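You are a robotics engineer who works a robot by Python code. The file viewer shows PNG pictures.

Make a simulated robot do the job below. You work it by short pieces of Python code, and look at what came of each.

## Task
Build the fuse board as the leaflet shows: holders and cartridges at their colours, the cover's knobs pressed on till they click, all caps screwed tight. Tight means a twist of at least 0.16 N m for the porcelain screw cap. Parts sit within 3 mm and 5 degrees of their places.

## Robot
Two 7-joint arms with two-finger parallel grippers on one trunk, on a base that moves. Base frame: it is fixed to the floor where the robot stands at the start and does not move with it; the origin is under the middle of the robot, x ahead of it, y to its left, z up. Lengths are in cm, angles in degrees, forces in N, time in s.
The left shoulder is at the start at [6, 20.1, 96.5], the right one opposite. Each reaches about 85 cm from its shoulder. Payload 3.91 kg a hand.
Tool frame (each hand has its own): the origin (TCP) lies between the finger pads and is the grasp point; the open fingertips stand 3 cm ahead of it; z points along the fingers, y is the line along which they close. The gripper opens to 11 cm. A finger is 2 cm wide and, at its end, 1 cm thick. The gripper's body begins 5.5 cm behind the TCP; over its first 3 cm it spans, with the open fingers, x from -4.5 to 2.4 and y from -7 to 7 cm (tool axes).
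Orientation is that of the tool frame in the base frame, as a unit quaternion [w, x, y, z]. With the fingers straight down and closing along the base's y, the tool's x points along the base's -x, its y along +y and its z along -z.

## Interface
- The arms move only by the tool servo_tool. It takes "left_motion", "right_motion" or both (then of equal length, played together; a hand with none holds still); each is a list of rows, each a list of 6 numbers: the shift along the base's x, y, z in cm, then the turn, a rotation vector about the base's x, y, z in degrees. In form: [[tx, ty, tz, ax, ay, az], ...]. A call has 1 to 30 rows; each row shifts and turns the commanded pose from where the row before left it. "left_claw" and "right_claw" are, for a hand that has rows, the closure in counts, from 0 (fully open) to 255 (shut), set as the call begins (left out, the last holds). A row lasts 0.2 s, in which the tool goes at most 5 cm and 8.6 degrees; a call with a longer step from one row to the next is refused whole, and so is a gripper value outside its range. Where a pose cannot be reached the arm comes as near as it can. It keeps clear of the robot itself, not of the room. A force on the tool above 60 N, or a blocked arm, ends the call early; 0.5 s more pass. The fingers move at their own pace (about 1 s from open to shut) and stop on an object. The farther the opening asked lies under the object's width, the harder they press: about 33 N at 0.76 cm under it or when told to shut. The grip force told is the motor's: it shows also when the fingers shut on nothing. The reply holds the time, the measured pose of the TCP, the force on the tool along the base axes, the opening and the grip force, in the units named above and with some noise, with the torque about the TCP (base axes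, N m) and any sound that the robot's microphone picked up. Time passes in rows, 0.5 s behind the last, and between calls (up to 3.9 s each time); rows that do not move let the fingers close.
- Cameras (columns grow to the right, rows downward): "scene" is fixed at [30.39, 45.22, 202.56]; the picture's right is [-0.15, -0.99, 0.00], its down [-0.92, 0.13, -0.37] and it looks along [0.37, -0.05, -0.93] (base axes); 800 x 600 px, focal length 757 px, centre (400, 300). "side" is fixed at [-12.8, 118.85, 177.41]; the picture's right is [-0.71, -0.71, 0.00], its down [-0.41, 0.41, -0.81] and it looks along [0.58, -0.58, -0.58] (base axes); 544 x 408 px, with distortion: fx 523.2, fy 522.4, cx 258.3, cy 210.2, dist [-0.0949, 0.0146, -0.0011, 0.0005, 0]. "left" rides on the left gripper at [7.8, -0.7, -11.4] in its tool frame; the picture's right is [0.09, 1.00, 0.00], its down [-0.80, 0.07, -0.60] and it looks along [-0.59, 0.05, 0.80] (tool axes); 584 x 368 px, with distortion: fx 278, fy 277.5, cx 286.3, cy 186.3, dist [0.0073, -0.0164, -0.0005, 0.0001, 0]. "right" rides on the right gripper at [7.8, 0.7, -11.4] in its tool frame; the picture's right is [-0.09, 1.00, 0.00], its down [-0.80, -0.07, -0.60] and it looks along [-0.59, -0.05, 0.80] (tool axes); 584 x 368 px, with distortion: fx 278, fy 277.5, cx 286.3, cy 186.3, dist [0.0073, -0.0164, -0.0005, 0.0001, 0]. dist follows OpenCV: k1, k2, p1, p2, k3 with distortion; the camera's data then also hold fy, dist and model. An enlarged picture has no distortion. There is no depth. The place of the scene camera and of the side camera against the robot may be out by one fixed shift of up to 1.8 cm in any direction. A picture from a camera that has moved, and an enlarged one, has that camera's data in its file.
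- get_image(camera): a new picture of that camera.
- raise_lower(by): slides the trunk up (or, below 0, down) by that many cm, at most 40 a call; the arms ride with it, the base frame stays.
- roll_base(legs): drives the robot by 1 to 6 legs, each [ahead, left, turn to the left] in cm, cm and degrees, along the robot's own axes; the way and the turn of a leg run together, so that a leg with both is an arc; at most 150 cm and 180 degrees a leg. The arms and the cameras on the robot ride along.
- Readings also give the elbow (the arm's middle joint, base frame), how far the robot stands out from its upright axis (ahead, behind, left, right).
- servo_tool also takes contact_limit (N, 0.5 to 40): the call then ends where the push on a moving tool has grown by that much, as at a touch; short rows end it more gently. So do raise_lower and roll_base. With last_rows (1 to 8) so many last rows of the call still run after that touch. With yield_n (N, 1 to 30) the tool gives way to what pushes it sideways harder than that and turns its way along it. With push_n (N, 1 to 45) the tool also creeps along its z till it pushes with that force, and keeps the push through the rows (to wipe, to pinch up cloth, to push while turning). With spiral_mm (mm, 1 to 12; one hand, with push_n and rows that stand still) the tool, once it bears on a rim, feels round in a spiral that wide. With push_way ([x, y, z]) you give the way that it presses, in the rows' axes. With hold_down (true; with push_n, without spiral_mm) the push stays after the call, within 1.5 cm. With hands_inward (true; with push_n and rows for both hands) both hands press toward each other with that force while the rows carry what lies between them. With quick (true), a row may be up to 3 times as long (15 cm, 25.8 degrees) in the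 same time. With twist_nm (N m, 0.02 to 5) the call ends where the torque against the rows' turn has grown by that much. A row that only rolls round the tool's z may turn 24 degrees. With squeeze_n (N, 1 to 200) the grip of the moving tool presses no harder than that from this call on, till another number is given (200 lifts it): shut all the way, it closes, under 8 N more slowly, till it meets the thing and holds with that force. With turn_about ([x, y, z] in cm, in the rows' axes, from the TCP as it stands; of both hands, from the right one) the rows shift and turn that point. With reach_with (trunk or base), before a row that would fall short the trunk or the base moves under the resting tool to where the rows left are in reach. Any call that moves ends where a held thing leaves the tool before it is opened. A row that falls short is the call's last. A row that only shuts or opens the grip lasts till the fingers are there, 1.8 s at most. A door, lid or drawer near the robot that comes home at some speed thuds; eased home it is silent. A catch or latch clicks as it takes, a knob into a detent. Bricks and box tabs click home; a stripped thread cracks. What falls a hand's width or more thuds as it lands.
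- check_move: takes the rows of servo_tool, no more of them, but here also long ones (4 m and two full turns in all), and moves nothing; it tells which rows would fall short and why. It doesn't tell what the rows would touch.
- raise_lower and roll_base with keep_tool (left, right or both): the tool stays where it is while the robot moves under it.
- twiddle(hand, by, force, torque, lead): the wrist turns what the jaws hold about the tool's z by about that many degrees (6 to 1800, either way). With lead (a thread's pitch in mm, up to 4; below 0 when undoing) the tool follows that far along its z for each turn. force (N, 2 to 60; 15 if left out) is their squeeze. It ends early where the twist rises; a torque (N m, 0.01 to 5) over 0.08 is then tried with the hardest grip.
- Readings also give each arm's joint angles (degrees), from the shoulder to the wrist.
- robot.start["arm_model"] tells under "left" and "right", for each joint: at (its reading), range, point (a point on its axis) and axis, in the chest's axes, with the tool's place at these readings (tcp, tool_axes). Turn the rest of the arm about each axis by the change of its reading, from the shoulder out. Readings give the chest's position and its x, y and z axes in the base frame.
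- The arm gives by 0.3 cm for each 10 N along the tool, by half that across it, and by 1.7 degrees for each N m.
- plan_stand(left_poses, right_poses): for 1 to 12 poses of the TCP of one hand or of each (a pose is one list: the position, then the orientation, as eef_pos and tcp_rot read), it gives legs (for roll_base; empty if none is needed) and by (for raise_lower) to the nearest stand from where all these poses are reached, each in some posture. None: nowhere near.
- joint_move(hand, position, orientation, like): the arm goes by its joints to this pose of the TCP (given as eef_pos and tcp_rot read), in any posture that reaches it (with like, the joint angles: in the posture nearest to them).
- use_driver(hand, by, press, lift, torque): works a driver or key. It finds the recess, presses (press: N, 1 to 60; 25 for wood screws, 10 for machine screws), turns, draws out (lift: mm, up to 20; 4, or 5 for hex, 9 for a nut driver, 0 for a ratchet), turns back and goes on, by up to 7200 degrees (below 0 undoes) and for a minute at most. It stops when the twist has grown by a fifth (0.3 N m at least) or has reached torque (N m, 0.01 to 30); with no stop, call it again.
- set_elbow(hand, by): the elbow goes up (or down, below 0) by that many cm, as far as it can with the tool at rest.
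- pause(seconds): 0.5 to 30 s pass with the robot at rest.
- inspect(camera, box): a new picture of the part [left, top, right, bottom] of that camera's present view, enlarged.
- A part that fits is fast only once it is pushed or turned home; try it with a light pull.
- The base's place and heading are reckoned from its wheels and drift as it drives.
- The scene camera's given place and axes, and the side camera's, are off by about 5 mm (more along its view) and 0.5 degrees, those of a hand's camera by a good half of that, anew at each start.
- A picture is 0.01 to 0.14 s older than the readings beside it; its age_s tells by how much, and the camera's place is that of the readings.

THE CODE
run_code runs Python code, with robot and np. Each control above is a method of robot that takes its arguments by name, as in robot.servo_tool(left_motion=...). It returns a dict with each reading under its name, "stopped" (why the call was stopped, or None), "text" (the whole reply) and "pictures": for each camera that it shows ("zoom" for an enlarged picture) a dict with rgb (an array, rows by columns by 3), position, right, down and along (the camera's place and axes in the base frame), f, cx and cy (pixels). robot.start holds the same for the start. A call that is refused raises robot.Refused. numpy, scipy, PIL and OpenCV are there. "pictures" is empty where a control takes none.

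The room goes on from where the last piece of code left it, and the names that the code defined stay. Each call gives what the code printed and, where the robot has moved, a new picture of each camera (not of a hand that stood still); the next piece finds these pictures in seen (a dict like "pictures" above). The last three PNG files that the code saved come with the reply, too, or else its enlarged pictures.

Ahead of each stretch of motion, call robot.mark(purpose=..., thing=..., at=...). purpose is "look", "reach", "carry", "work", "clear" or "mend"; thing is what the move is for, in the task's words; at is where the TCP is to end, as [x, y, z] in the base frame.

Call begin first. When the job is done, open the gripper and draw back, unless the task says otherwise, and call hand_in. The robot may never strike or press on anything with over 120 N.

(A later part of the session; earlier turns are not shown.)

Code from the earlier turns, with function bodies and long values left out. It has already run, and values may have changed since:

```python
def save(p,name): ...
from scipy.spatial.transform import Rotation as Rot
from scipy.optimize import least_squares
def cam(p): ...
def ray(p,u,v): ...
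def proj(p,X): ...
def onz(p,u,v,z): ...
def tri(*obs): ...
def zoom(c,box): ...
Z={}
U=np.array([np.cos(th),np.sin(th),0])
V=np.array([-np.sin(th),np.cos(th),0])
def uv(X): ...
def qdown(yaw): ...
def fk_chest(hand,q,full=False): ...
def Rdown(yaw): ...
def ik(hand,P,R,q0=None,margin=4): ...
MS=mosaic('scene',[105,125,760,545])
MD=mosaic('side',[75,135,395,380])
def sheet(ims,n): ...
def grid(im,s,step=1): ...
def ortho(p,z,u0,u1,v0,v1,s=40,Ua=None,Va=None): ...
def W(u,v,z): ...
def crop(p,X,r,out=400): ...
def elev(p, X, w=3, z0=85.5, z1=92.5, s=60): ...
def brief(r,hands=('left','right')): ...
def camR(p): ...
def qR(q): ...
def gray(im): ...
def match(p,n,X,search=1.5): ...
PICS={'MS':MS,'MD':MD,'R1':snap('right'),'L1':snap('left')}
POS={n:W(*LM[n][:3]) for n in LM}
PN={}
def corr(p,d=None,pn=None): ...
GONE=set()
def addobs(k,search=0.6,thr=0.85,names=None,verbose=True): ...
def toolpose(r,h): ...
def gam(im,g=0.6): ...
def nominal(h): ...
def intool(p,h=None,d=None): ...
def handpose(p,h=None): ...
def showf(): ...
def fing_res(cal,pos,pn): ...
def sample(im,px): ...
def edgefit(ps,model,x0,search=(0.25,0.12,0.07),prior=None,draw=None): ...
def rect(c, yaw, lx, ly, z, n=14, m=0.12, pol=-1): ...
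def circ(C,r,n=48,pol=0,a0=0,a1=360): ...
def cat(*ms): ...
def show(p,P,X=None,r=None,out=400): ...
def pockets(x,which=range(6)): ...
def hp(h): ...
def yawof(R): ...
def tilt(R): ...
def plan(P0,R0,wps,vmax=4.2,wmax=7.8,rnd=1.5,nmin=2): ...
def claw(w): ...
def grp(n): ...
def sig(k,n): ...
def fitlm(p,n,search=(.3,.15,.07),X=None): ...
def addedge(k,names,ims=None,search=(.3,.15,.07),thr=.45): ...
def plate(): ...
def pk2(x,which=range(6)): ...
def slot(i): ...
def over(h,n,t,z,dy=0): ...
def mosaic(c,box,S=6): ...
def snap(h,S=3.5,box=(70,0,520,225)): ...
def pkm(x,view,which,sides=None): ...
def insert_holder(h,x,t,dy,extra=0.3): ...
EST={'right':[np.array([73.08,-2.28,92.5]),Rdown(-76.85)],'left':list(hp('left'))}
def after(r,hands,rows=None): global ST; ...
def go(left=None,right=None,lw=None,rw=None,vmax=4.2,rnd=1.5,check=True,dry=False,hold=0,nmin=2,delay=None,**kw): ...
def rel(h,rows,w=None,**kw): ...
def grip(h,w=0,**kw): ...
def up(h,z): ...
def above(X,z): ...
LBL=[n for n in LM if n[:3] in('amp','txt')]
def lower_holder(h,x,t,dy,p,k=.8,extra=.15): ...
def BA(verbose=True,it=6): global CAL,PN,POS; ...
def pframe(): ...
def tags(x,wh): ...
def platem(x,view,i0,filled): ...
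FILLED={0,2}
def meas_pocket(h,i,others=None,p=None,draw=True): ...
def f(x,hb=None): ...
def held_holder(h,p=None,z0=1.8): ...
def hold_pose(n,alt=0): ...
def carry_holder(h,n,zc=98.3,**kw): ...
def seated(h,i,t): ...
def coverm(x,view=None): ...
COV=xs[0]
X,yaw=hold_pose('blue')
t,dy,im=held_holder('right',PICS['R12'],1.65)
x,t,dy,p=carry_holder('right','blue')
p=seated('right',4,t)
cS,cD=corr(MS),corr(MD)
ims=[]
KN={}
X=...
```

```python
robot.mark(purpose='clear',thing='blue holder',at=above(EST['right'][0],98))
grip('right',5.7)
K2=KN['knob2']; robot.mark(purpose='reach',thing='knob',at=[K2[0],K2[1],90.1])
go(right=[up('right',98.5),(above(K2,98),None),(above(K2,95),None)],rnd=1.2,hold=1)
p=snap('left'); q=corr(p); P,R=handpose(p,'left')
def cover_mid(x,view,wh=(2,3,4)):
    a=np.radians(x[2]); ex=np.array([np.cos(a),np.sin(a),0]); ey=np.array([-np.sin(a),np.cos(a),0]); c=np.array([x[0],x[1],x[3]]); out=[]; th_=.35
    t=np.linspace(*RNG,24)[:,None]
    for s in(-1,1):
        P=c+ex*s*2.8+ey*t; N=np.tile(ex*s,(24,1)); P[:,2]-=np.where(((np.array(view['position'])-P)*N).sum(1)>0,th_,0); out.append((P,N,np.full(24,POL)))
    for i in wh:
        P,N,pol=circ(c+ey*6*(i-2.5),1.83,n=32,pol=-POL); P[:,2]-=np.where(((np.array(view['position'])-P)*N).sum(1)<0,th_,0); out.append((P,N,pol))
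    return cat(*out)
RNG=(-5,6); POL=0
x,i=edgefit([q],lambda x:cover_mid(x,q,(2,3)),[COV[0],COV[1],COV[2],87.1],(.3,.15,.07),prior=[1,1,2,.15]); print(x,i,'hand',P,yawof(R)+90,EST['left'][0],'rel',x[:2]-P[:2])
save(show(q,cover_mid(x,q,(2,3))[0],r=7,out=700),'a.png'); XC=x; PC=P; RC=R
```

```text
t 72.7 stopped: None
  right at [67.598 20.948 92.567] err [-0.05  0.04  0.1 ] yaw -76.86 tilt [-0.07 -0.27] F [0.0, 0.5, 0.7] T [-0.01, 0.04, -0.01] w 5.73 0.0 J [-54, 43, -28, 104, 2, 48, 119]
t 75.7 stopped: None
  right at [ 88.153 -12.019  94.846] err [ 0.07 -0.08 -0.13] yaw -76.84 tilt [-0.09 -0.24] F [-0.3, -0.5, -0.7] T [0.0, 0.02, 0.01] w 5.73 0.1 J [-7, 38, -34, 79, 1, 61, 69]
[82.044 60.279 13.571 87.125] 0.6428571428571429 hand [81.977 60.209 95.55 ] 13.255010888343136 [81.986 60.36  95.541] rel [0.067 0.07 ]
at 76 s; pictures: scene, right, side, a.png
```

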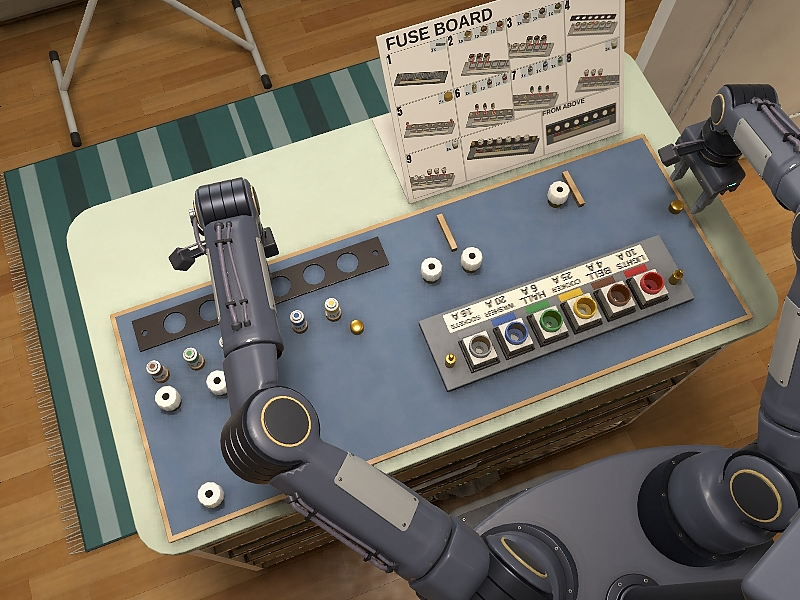

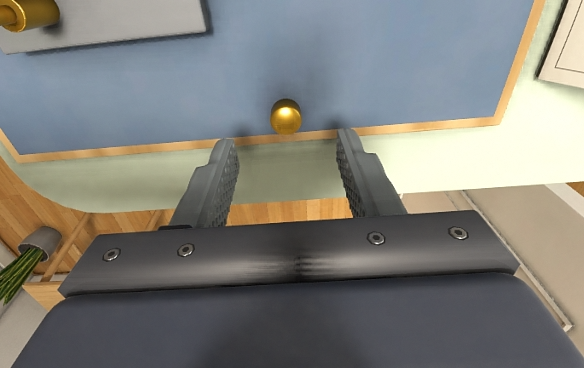

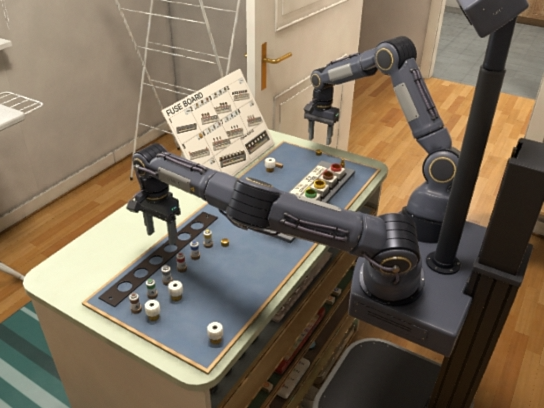

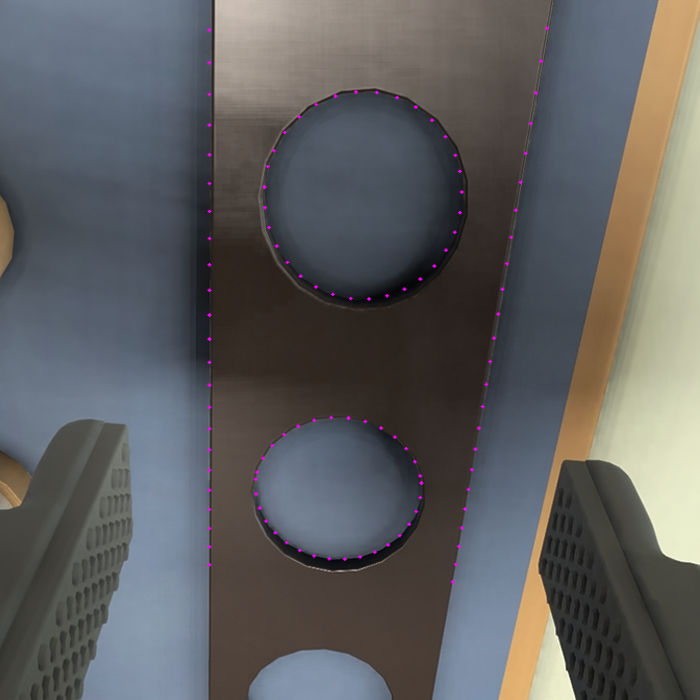

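```python
robot.mark(purpose='reach',thing='cover',at=[COV[0],COV[1],89.75])
rel('left',[[.05,.03,-1.0,0,0,.1]]+[[0,0,-1.0]]*4+[[0,0,-.35],[0,0,-.2],[0,0,-.15],[0,0,-.15],[0,0,-.15],[0,0,-.1],[0,0,-.1]],contact_limit=3)
save(zoom('left',[190,70,390,200]),'a.png')
```

```text
t 79.3 stopped: stopped in row 10 (left hand): the force on the tool changed by as much as was asked; the 
  left at [82.078 60.439 89.876] err [0.04 0.05 0.32] yaw -76.68 tilt [-0.07 -0.04] F [0.0, 0.1, 0.4] T [0.01, 0.0, -0.05] w 6.52 0.0 J [30, 61, 44, 51, -59, 82, -82]
at 79 s; pictures: scene, left, side, a.png
```

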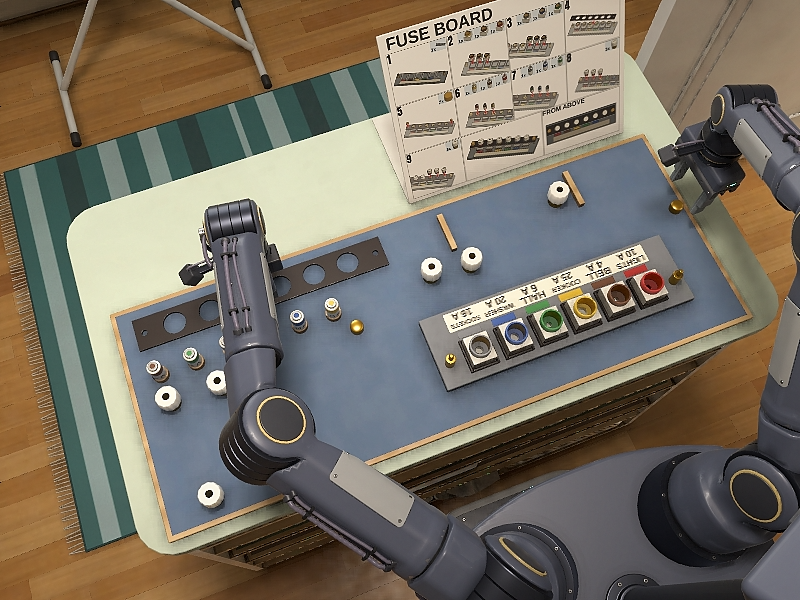

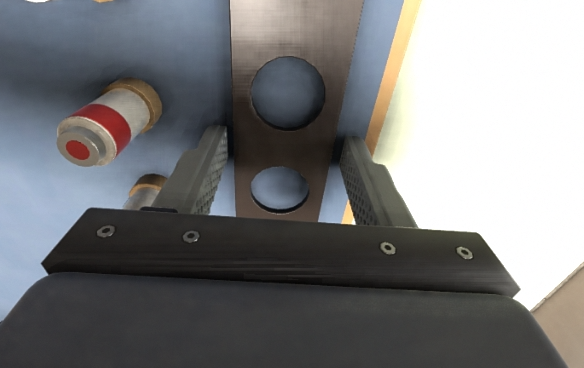

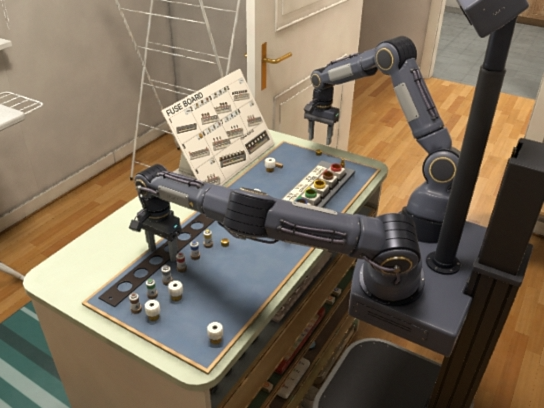

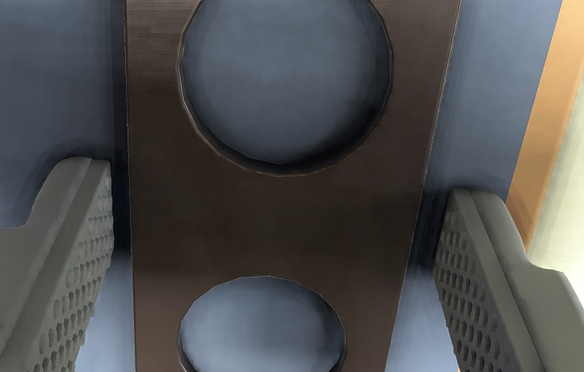

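```python
rel('left',[[0,0,-.08],[0]*3,[0]*3,[0]*3],w=0)
def held_cover(z0=2.65):
    global RNG
    p=snap('left',4,(170,0,410,215)); q=corr(p); P,R=handpose(p,'left'); X=P+R@[0,0,z0]; RNG=(1.5,6.5)
    x,i=edgefit([q],lambda x:cover_mid(x,q,(2,3)),[X[0],X[1],yawof(R)+90,X[2]],(.3,.15,.07),prior=[1,1,2,.15]); t=R.T@(np.array([x[0],x[1],x[3]])-P)
    print('cover in hand',t,'dyaw %.2f'%(x[2]-90-yawof(R)),'inl %.2f'%i); return t,x[2]-90-yawof(R),show(q,cover_mid(x,q,(2,3))[0],r=6,out=700)
t,dy,im=held_cover(); save(im,'a.png')
```

```text
t 80.6 stopped: None
  left at [82.017 60.411 89.886] err [-0.02  0.03  0.01] yaw -76.75 tilt [-0.08  0.04] F [0.1, -0.6, 2.9] T [-0.02, 0.03, 0.02] w 5.55 32.9 J [30, 61, 44, 51, -59, 82, -82]
cover in hand [-0.033 -0.     2.653] dyaw 0.20 inl 0.57
at 81 s; pictures: scene, left, side, a.png
```

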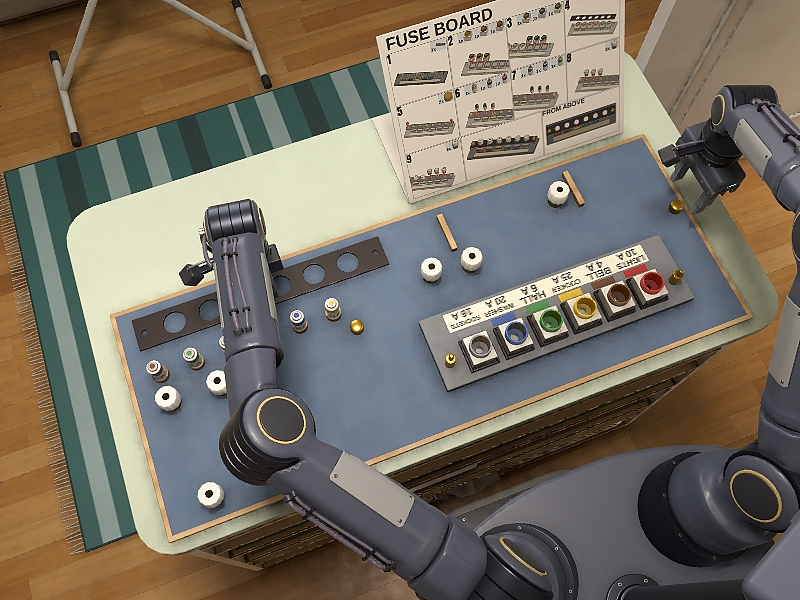

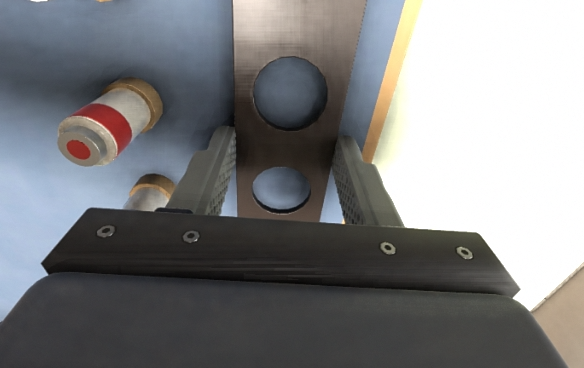

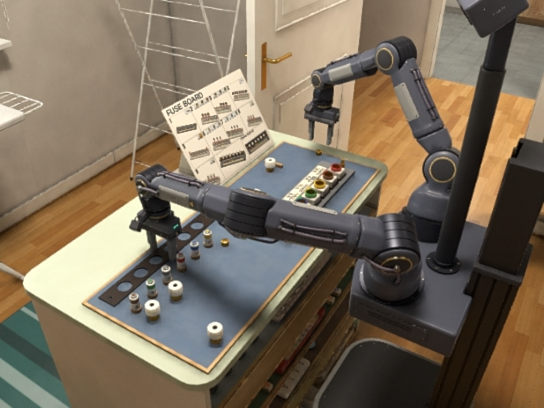

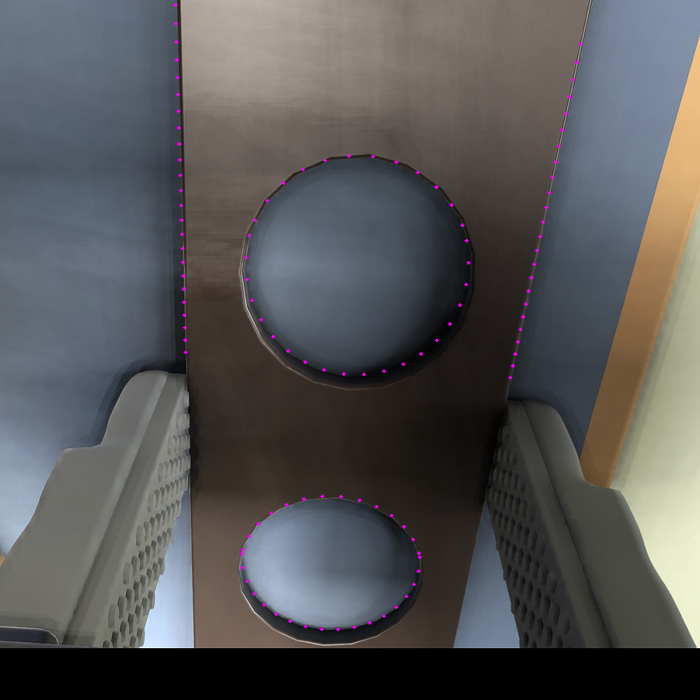

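```python
C0,EX,EY=pframe(); robot.mark(purpose='carry',thing='cover',at=[C0[0],C0[1],94.1])
rel('left',[[0,0,.2],[0,0,.4],[0,0,.6],[0,0,.6],[0,0,.4],[0,0,0]])
t,dy,im=held_cover(); save(im,'a.png')
def cover_ends(c,yaw,zt,draw=True):
    """pose of both ends of the cover from the scene and side cameras; c: guess of its middle"""
    a=np.radians(yaw); ex=np.array([np.cos(a),np.sin(a),0]); ey=np.array([-np.sin(a),np.cos(a),0]); out=[]; ims=[]
    for s in(1,-1):
        X=np.array([c[0],c[1],zt])+ey*s*18; ps=[]
        for cn,w,h in(('scene',133,100),('side',90,68)):
            u,v=proj(corr(robot.start['pictures'][cn]|{'cam':cn}),X)[0]; ps.append(corr(zoom(cn,[u-w/2,v-h/2,u+w/2,v+h/2])|{'cam':cn}))
        out.append((X,ps)); 
        for q in ps: ims.append(show(q,coverm([c[0],c[1],yaw,zt,5.6,43,.35,1.83,.46],q)[0],X=X,r=5.5,out=500))
    if draw: save(sheet(ims,2),'b.png')
    return out
P,R=hp('left'); Xc=P+R@t; ends=cover_ends(Xc,yawof(R)+90,Xc[2])
```

```text
t 81.9 stopped: None
  left at [82.084 60.34  91.962] err [ 0.06 -0.06 -0.01] yaw -76.70 tilt [ 0.   -0.03] F [-0.2, 0.1, -0.4] T [0.03, 0.01, 0.02] w 5.55 33.3 J [29, 59, 45, 50, -58, 84, -83]
cover in hand [-0.103  0.009  2.722] dyaw 0.12 inl 0.70
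at 82 s; pictures: scene, left, side, a.png, b.png
```

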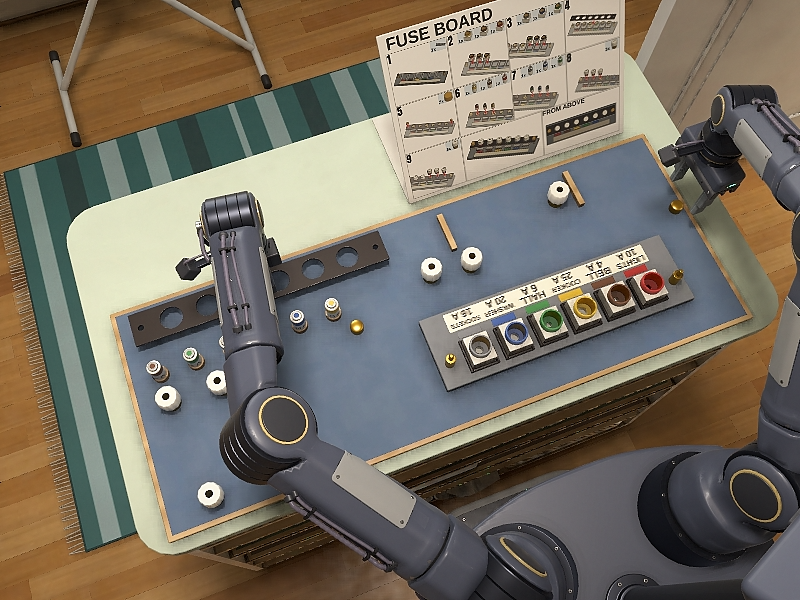

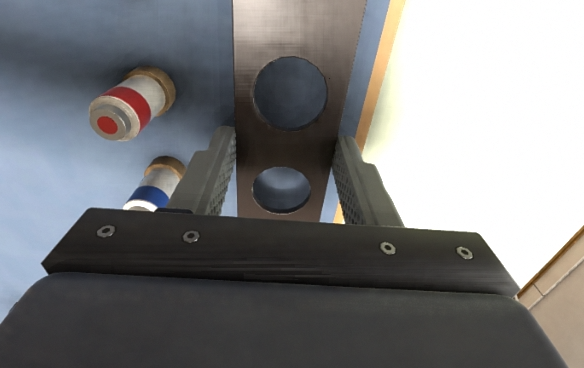

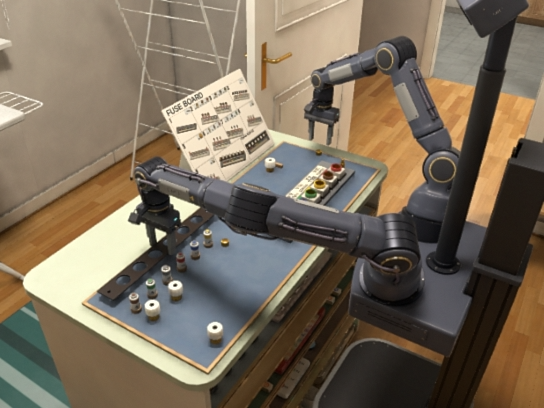

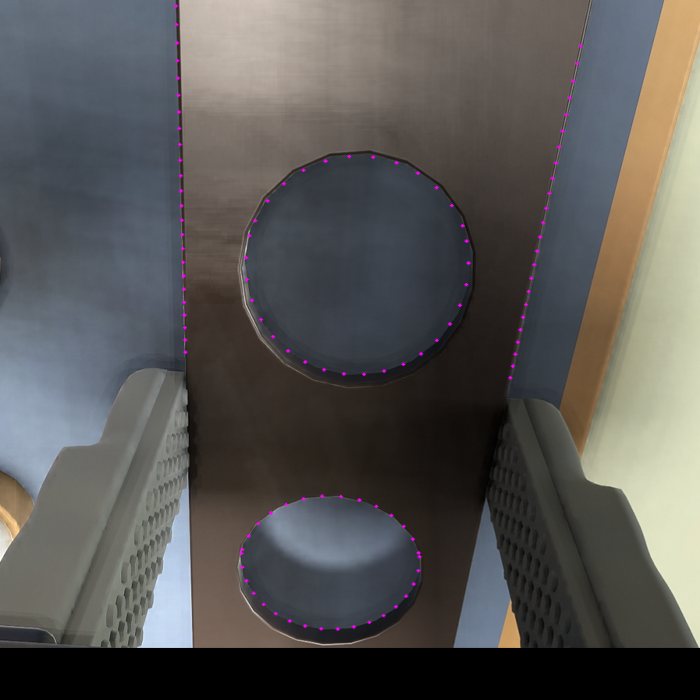

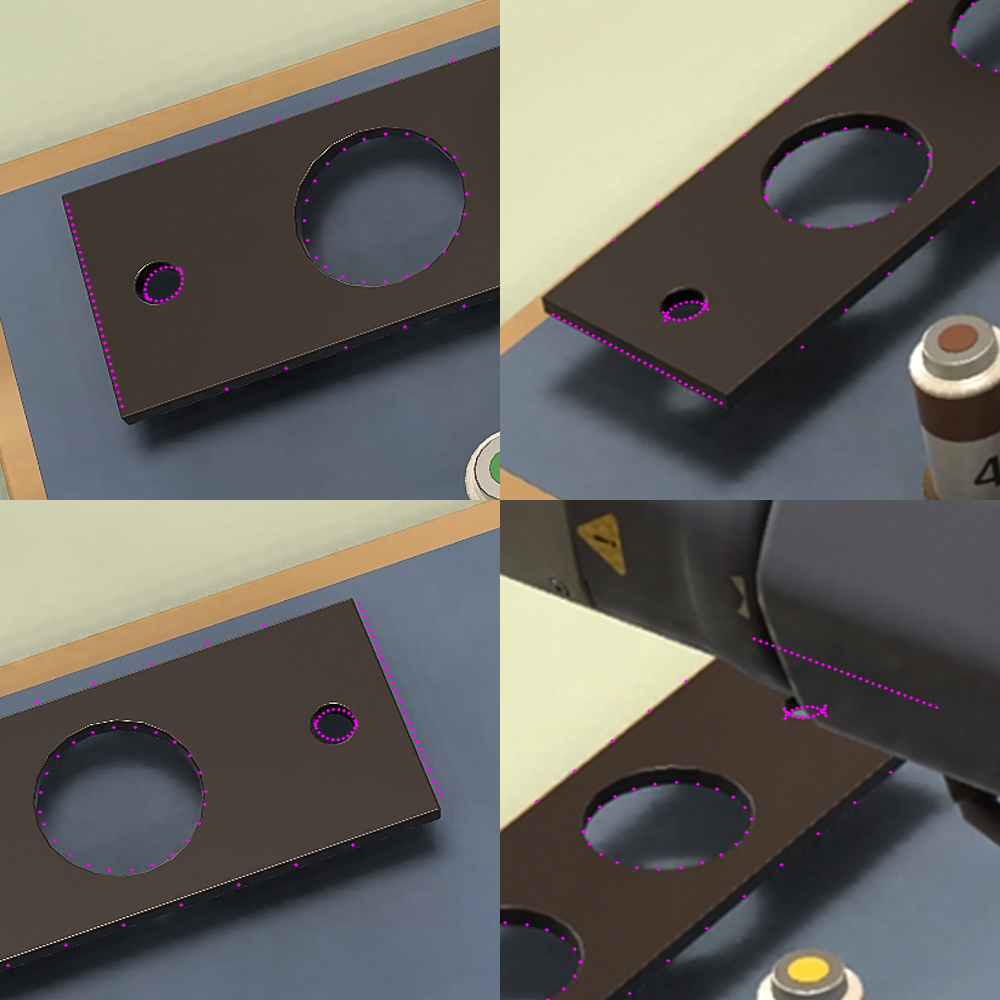

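```python
PY=plate()[1]; yaw=PY-90-0.08; Xh=C0-Rdown(yaw)@np.array([-.05,0,0]); Xh[2]=96.1
go(left=[up('left',97.3),(W(91.5,19,97.3),yaw),(above(Xh,97.3),yaw),(Xh,yaw)],vmax=3.0,rnd=1.2,hold=2)
P,R=hp('left'); Xc=P+R@[-.05,0,2.66]; ends=cover_ends(Xc,yawof(R)+90,Xc[2])
t,dy,im=held_cover(); save(im,'a.png')
```

```text
t 87.2 stopped: None
  left at [69.785 12.547 96.027] err [ 0.12  0.26 -0.05] yaw -77.17 tilt [-0.13 -0.31] F [0.0, -0.8, -0.6] T [0.0, 0.03, 0.0] w 5.55 32.4 J [-12, 56, 48, 91, -53, 75, -12]
cover in hand [-0.061  0.011  2.657] dyaw 0.01 inl 0.79
at 87 s; pictures: scene, left, side, b.png, a.png
```

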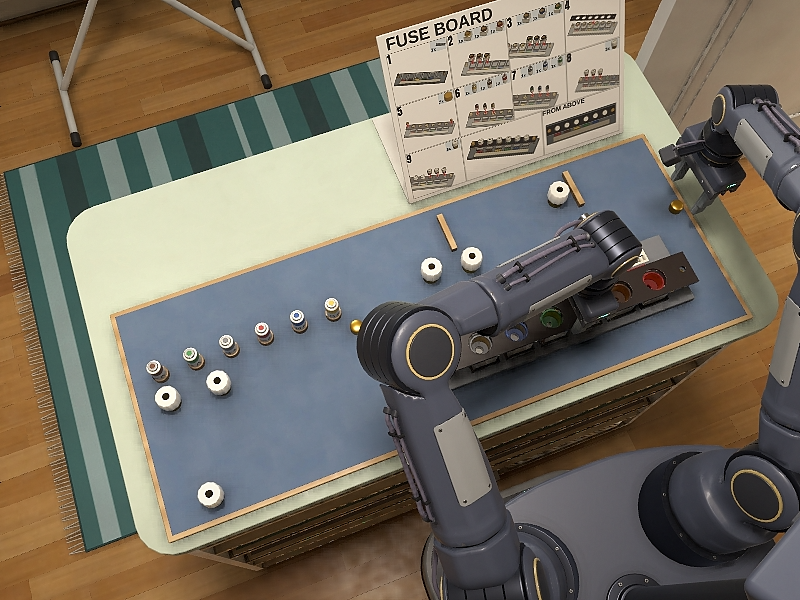

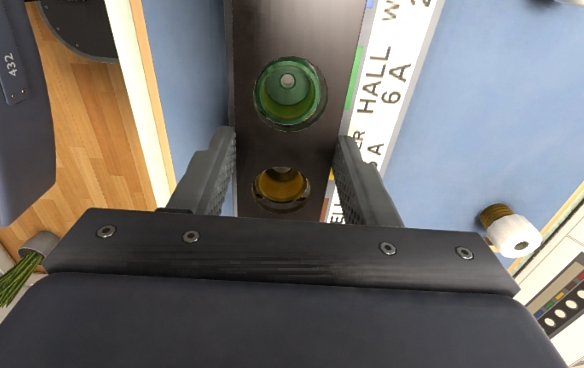

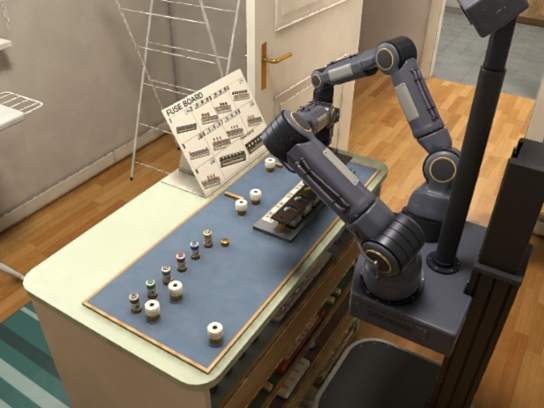

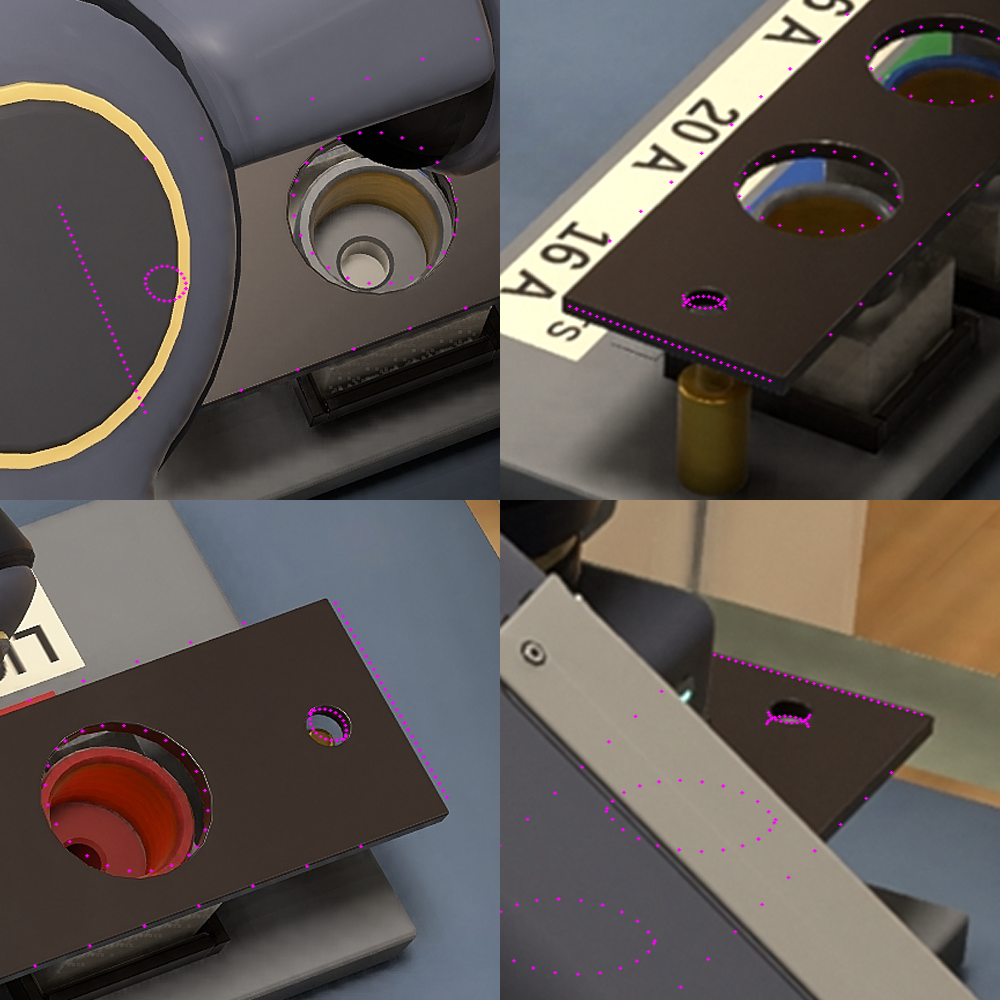

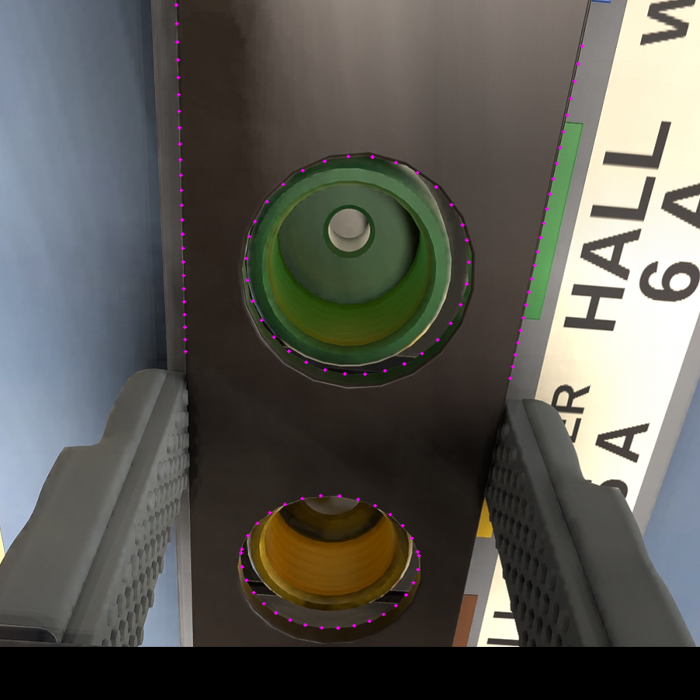

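```python
def cropat(p,X,r,out): return crop(p,X,r*p['f']/((X-p['position'])@p['along']),out)
cq=[cropat(q,X,5.5,500) for X,ps in ends for q in ps]
def covpose(x):
    R=(Rot.from_euler('z',PY+x[3],degrees=True)*Rot.from_euler('xy',x[4:6],degrees=True)).as_matrix(); return C0+EX*x[0]+EY*x[1]+[0,0,x[2]],R
obs=[(1,(0,20,0),(206,297)),(1,(2.8,21.5,0),(63,297)),(1,(-2.8,21.5,0),(293,377)),(2,(0,-20,0),(329,227)),(2,(2.8,-21.5,0),(327,99)),(2,(-2.8,-21.5,0),(448,313)),(3,(0,-20,0),(290,209)),(3,(-2.8,-21.5,0),(433,218)),(0,(0,15,0),(373,213))]
def f(x):
    c,R=covpose(x); return np.concatenate([proj(cq[k],c+R@np.array(P))[0]-px for k,P,px in obs]+[x[5:6]*2])
s=least_squares(f,[0,0,93.4,0,0,0],loss='soft_l1',f_scale=1.5); print(s.x,s.fun.round(1))
c,R=covpose(s.x)
for e,n in((20,'post1'),(-20,'post2')):
    d=c+R@[0,e,0]-POS[n]; print(n,'hole minus pin: u %.3f v %.3f z %.2f'%(d@EX,d@EY,d[2]))
# hand camera: green ring and labels against the held cover
p=snap('left'); q=corr(p); P,R=handpose(p,'left'); Xc=P+R@t; g=slot(3); zr=POS['amp0'][2]+2.48+1.24
mod=lambda x: cat(circ([x[0],x[1],x[2]],1.495,pol=0),circ([x[0],x[1],x[2]-3.0],.41,n=20,pol=0))
x,i=edgefit([q],lambda x: circ([x[0],x[1],zr],1.76,pol=0),[g[0],g[1]],(.2,.1,.05)); a=np.radians(yawof(R)+90+dy); hole=Xc+3*np.array([-np.sin(a),np.cos(a),0])
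print('ring',x,i,'hole minus ring u %.3f v %.3f'%((hole[:2]-x)@EX[:2],(hole[:2]-x)@EY[:2]),'yaw err',yawof(R)+90+dy-PY,'tilt',tilt(R))
PICS['L7']=p; addobs('L7',.5,names=LBL); d=Xc-C0; print('cover mid in reported frame u %.3f v %.3f z %.2f'%(d@EX,d@EY,d[2]))
save(np.hstack([show(q,circ([x[0],x[1],zr],1.76)[0],r=3,out=500),show(ends[0][1][1],np.vstack([circ(POS['post1'],.78)[0],circ(POS['post1']-[0,0,2.53],.78)[0]]),r=3,out=500)]),'a.png')
```

```text
[ 0.028  0.221 93.401 -0.195 -0.072  0.073] [ 2.6  3.4 -0.3 -2.6 -6.6 -0.5 -1.1 -1.  -0.8 -2.1  2.8 -0.2  0.6  3.9  2.2 -0.2 -0.5  1.1  0.1]
post1 hole minus pin: u 0.096 v 0.232 z 2.34
post2 hole minus pin: u -0.040 v 0.209 z 2.40
ring [69.143 14.968] 0.5833333333333334 hole minus ring u 0.115 v 0.281 yaw err -0.313776682194856 tilt [-0.126 -0.305]
L7 amp2 0.99(0.15,-0.18); txt2 0.97(0.15,-0.18)
cover mid in reported frame u 0.200 v 0.046 z 93.34
at 87 s; pictures: a.png
```

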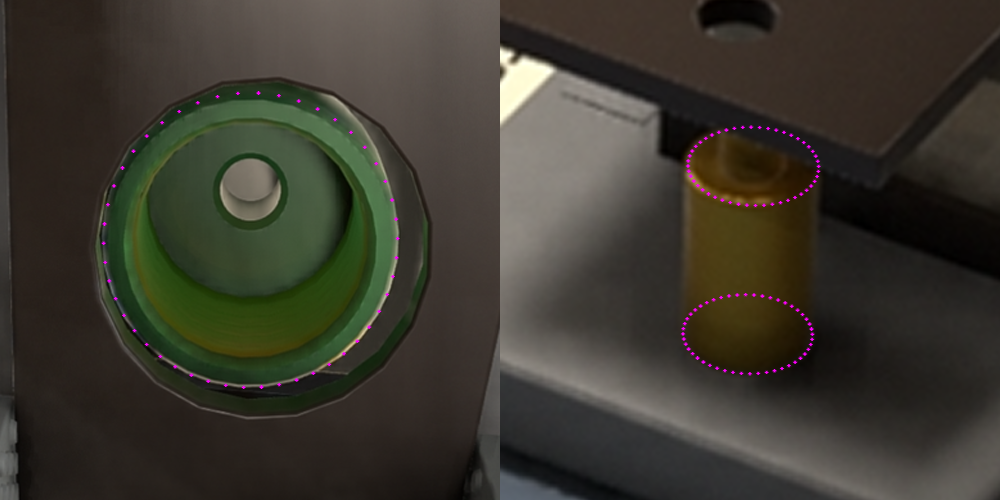

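```python
def cover_rel():
    t,dy,im=held_cover(); p=snap('left'); q=corr(p); P,R=handpose(p,'left'); Xc=P+R@t
    ms=[match(q,n,POS[n],.5) for n in('amp2','txt2')]; du=np.mean([m[2] for m in ms]); dv=np.mean([m[3] for m in ms]); d=Xc-C0
    print('by hand camera: u %.3f v %.3f z %.2f yaw %.2f'%(d@EX-du,d@EY-dv,d[2],yawof(R)+90+dy-PY),[round(m[1],2) for m in ms])
    return Xc-U*du-V*dv,im
d=-0.04*EX-0.21*EY
rel('left',[[d[0]*.6,d[1]*.6,-.15,0,0,.13],[d[0]*.4,d[1]*.4,-.15,0,0,.09],[0,0,0]])
Xc,im=cover_rel(); save(im,'a.png'); ends=cover_ends(C0,PY,Xc[2]+.05)
```

```text
t 88.3 stopped: None
  left at [69.777 12.216 95.756] err [0.08 0.06 0.03] yaw -76.64 tilt [-0.2  -0.23] F [-0.9, -0.6, -1.8] T [-0.02, 0.02, 0.02] w 5.55 32.6 J [-12, 56, 48, 91, -53, 75, -11]
cover in hand [-0.067  0.008  2.663] dyaw -0.02 inl 0.78
by hand camera: u 0.007 v -0.013 z 93.08 yaw 0.19 [0.99, 0.98]
at 88 s; pictures: scene, left, side, a.png, b.png
```

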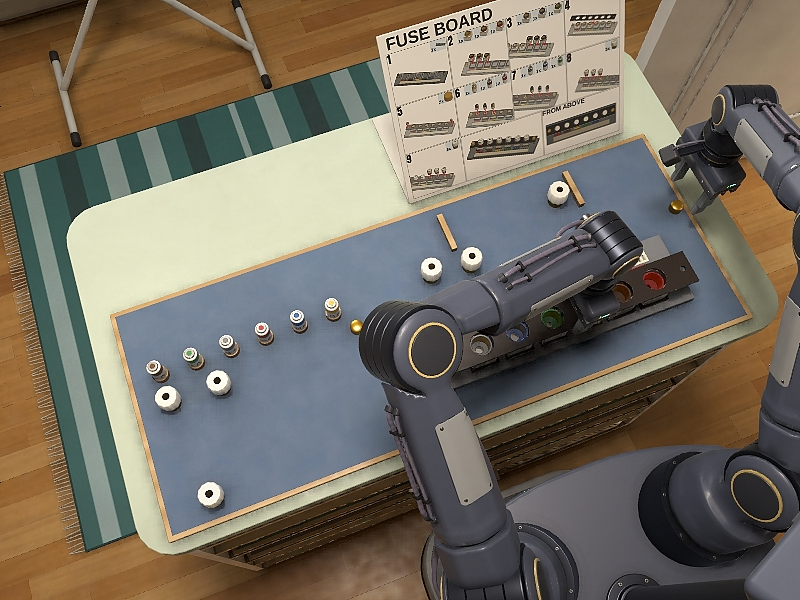

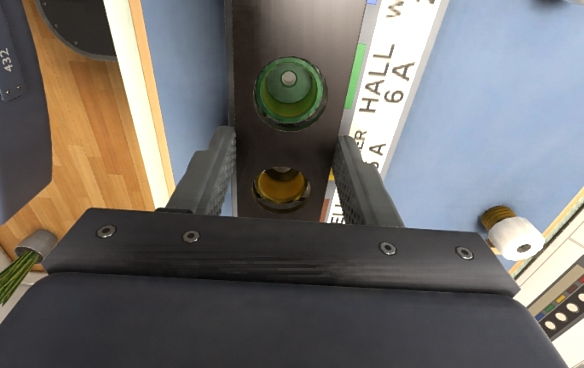

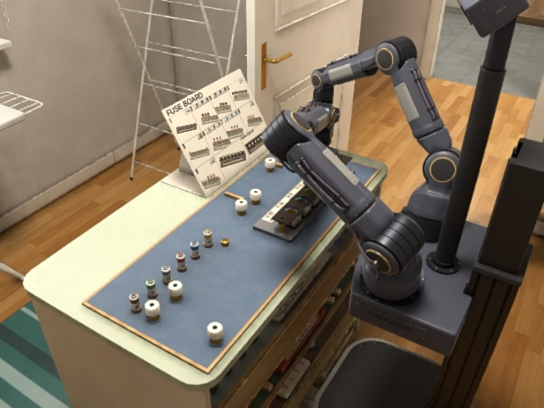

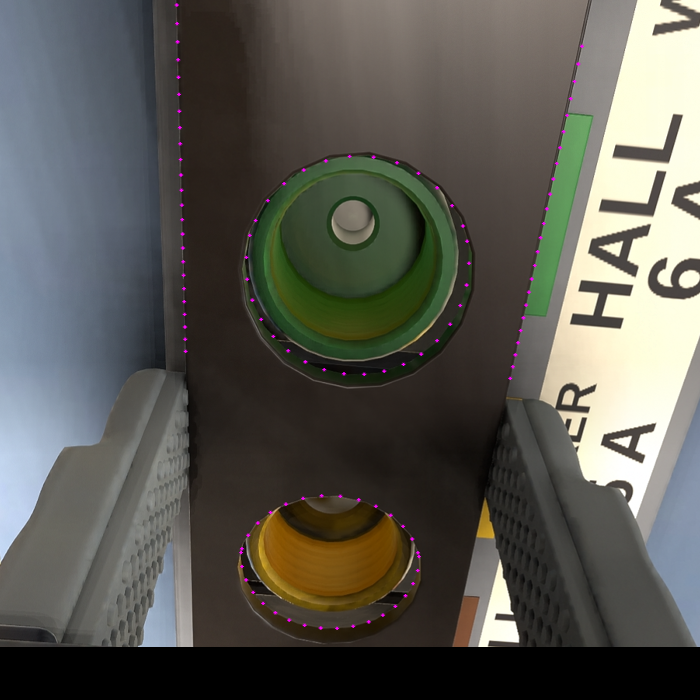

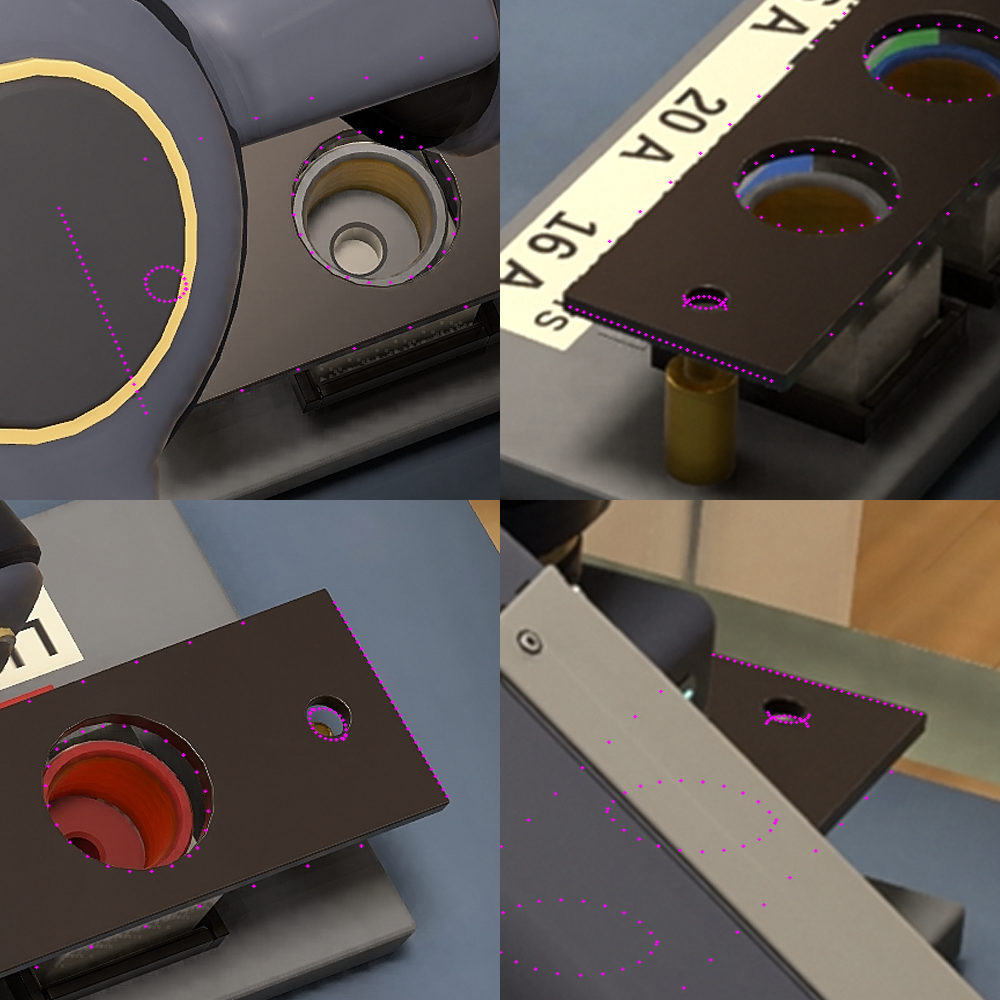

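```python
cq=[cropat(q,X,5.5,500) for X,ps in ends for q in ps]
obs=[(1,(0,20,0),(206,296)),(1,(2.8,21.5,0),(64,295)),(1,(-2.8,21.5,0),(295,374)),(2,(0,-20,0),(329,218)),(2,(2.8,-21.5,0),(325,89)),(2,(-2.8,-21.5,0),(449,801-500)),(3,(0,-20,0),(286,206)),(3,(-2.8,-21.5,0),(425,215)),(0,(0,15,0),(377,207))]
s=least_squares(f,[0,0,93.1,0,0,0],loss='soft_l1',f_scale=1.5); print(s.x,s.fun.round(1))
c,R=covpose(s.x)
for e,n in((20,'post1'),(-20,'post2')):
    d=c+R@[0,e,0]-POS[n]; print(n,'hole minus pin: u %.3f v %.3f z %.2f'%(d@EX,d@EY,d[2]))
```

```text
[-0.017  0.006 93.128  0.315 -0.049  0.192] [ 3.5  2.1 -0.2 -1.9 -6.4 -0.4 -0.9 -1.4 -0.  -1.3  2.6  1.2 -1.8  4.2  3.4 -0.7 -0.3  1.   0.4]
post1 hole minus pin: u -0.127 v 0.018 z 2.08
post2 hole minus pin: u 0.093 v -0.005 z 2.12
at 88 s; pictures: none, as the robot has not moved
```

```python
rel('left',[[0,0,-.05,0,0,-.24],[0,0,-.12],[0,0,-.18],[0,0,-.2],[0,0,-.2],[0,0,-.2]],contact_limit=3)
Xc,im=cover_rel(); save(im,'a.png'); ends=cover_ends(C0,PY,Xc[2]+.05)
```

```text
t 89.8 stopped: stopped in row 5 (left hand): the force on the tool changed by as much as was asked; the c
  left at [69.798 12.218 95.328] err [0.07 0.02 0.36] yaw -77.04 tilt [-0.33 -0.08] F [-0.2, 1.2, -2.5] T [-0.01, 0.0, 0.04] w 5.55 33.3 J [-12, 57, 48, 91, -53, 75, -12]
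cover in hand [-0.057  0.008  2.661] dyaw -0.03 inl 0.75
by hand camera: u 0.051 v -0.078 z 92.66 yaw -0.22 [0.99, 0.98]
at 90 s; pictures: scene, left, side, a.png, b.png
```

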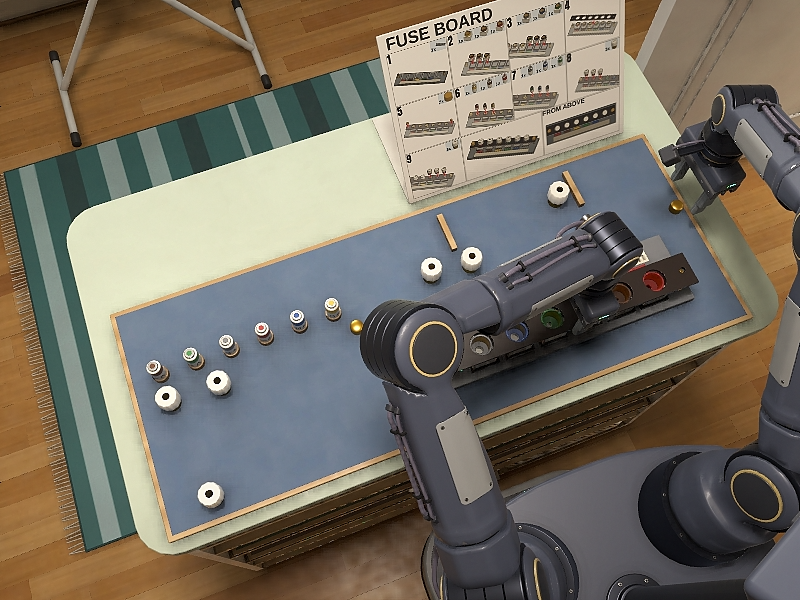

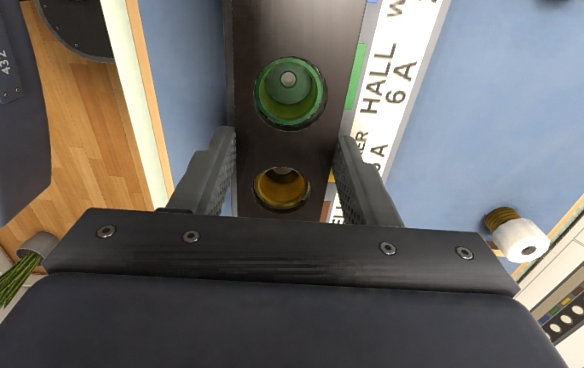

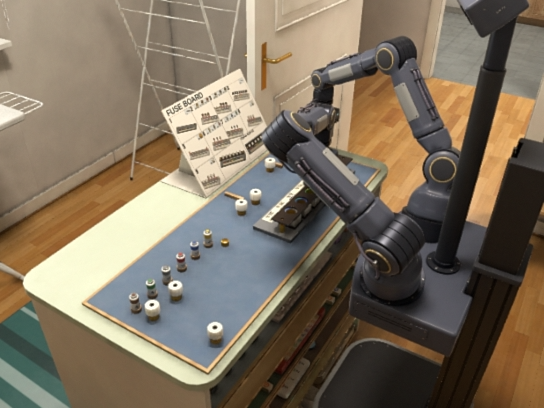

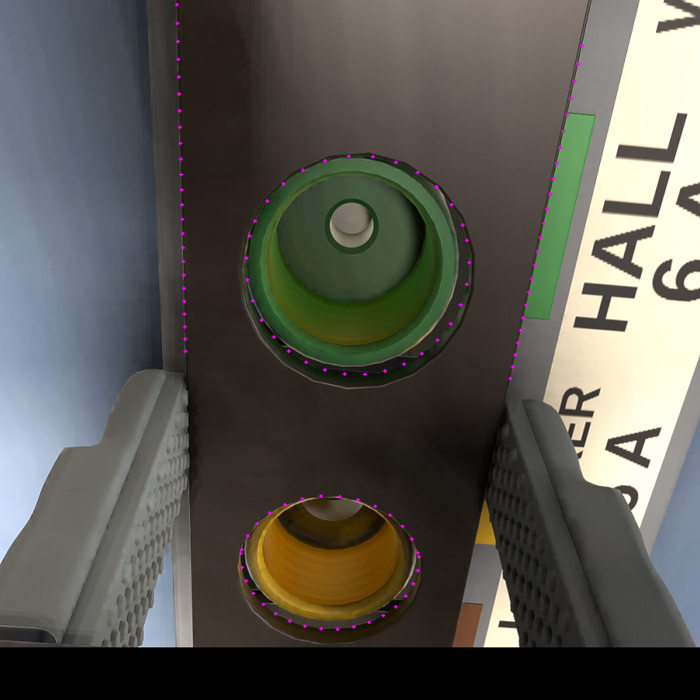

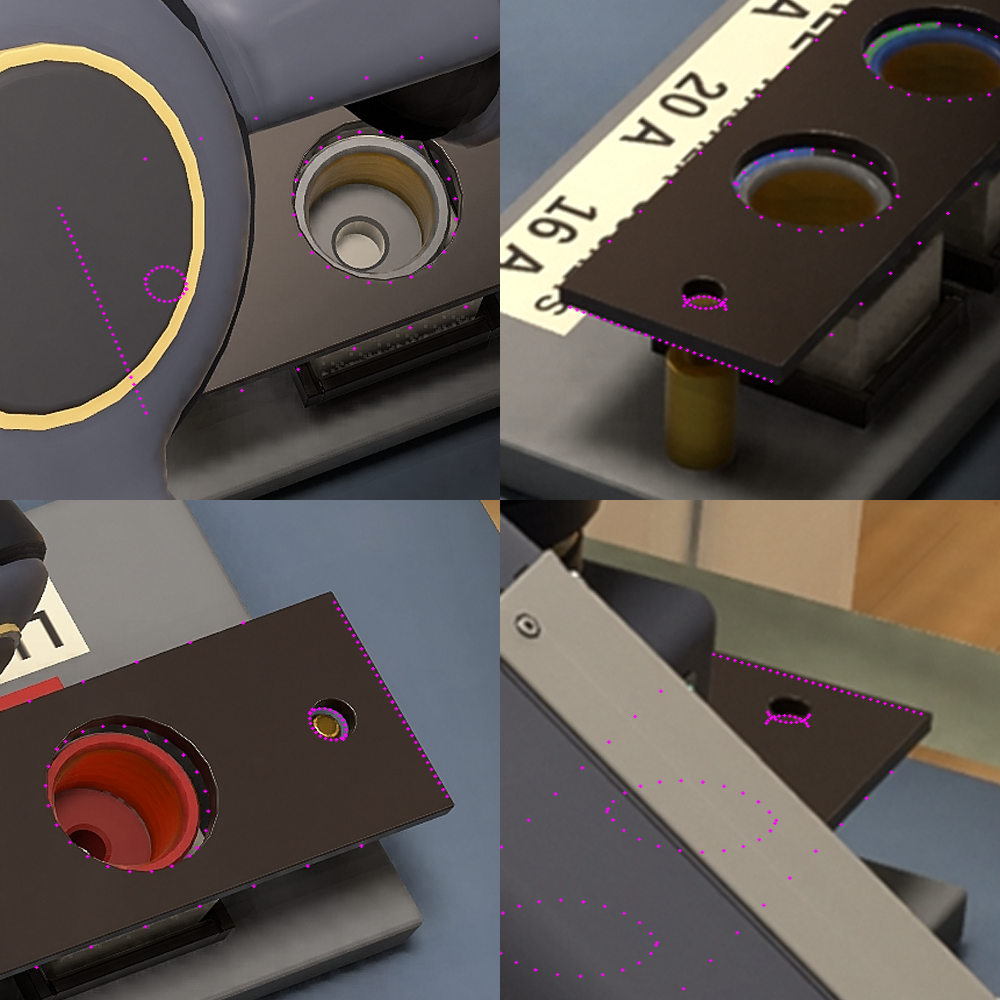

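```python
cq=[cropat(q,X,5.5,500) for X,ps in ends for q in ps]
obs=[(1,(0,20,0),(204,288)),(1,(2.8,21.5,0),(61,286)),(1,(-2.8,21.5,0),(293,366)),(2,(0,-20,0),(333,221)),(2,(2.8,-21.5,0),(331,92)),(2,(-2.8,-21.5,0),(454,305)),(3,(0,-20,0),(290,206)),(3,(-2.8,-21.5,0),(431,214)),(0,(0,15,0),(378,199))]
s=least_squares(f,[0,0,92.8,0,0,0],loss='soft_l1',f_scale=1.5); print(s.x,s.fun.round(1))
c,R=covpose(s.x)
for e,n in((20,'post1'),(-20,'post2')):
    d=c+R@[0,e,0]-POS[n]; print(n,'hole minus pin: u %.3f v %.3f z %.2f'%(d@EX,d@EY,d[2]))
print(EST['left'][0],yawof(EST['left'][1]),tilt(EST['left'][1]))
```

```text
[-0.01  -0.041 92.798  0.003  0.124  0.193] [ 2.1  1.8 -0.5 -1.9 -8.5 -0.5 -0.2 -1.8 -0.6 -1.7  1.9  0.6 -0.6  3.1  2.8 -0.3 -0.3  2.6  0.4]
post1 hole minus pin: u -0.011 v -0.029 z 1.81
post2 hole minus pin: u -0.009 v -0.053 z 1.73
[69.733 12.183 95.403] -76.97365474741582 [-0.061 -0.095]
at 90 s; pictures: none, as the robot has not moved
```

```python
d=0.03*EY
rel('left',[[d[0],d[1],-.12],[0,0,-.15],[0,0,-.2],[0,0,-.25],[0,0,-.3],[0,0,-.25],[0,0,-.15],[0,0,-.1],[0,0,0]],contact_limit=7)
Xc,im=cover_rel(); save(im,'a.png'); ends=cover_ends(C0,PY,Xc[2]+.05)
```

```text
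t 92.1 stopped: stopped in row 9 (left hand): the force on the tool changed by as much as was asked; the c
  left at [69.779 12.234 94.176] err [0.07 0.01 0.3 ] yaw -77.08 tilt [-0.3  -0.11] F [-0.9, 1.0, -0.2] T [0.05, 0.01, 0.02] w 5.55 32.5 J [-12, 57, 46, 91, -54, 73, -11]
cover in hand [-0.052  0.012  2.65 ] dyaw 0.03 inl 0.62
by hand camera: u 0.003 v -0.060 z 91.52 yaw -0.20 [0.98, 0.99]
at 92 s; pictures: scene, left, side, a.png, b.png
```

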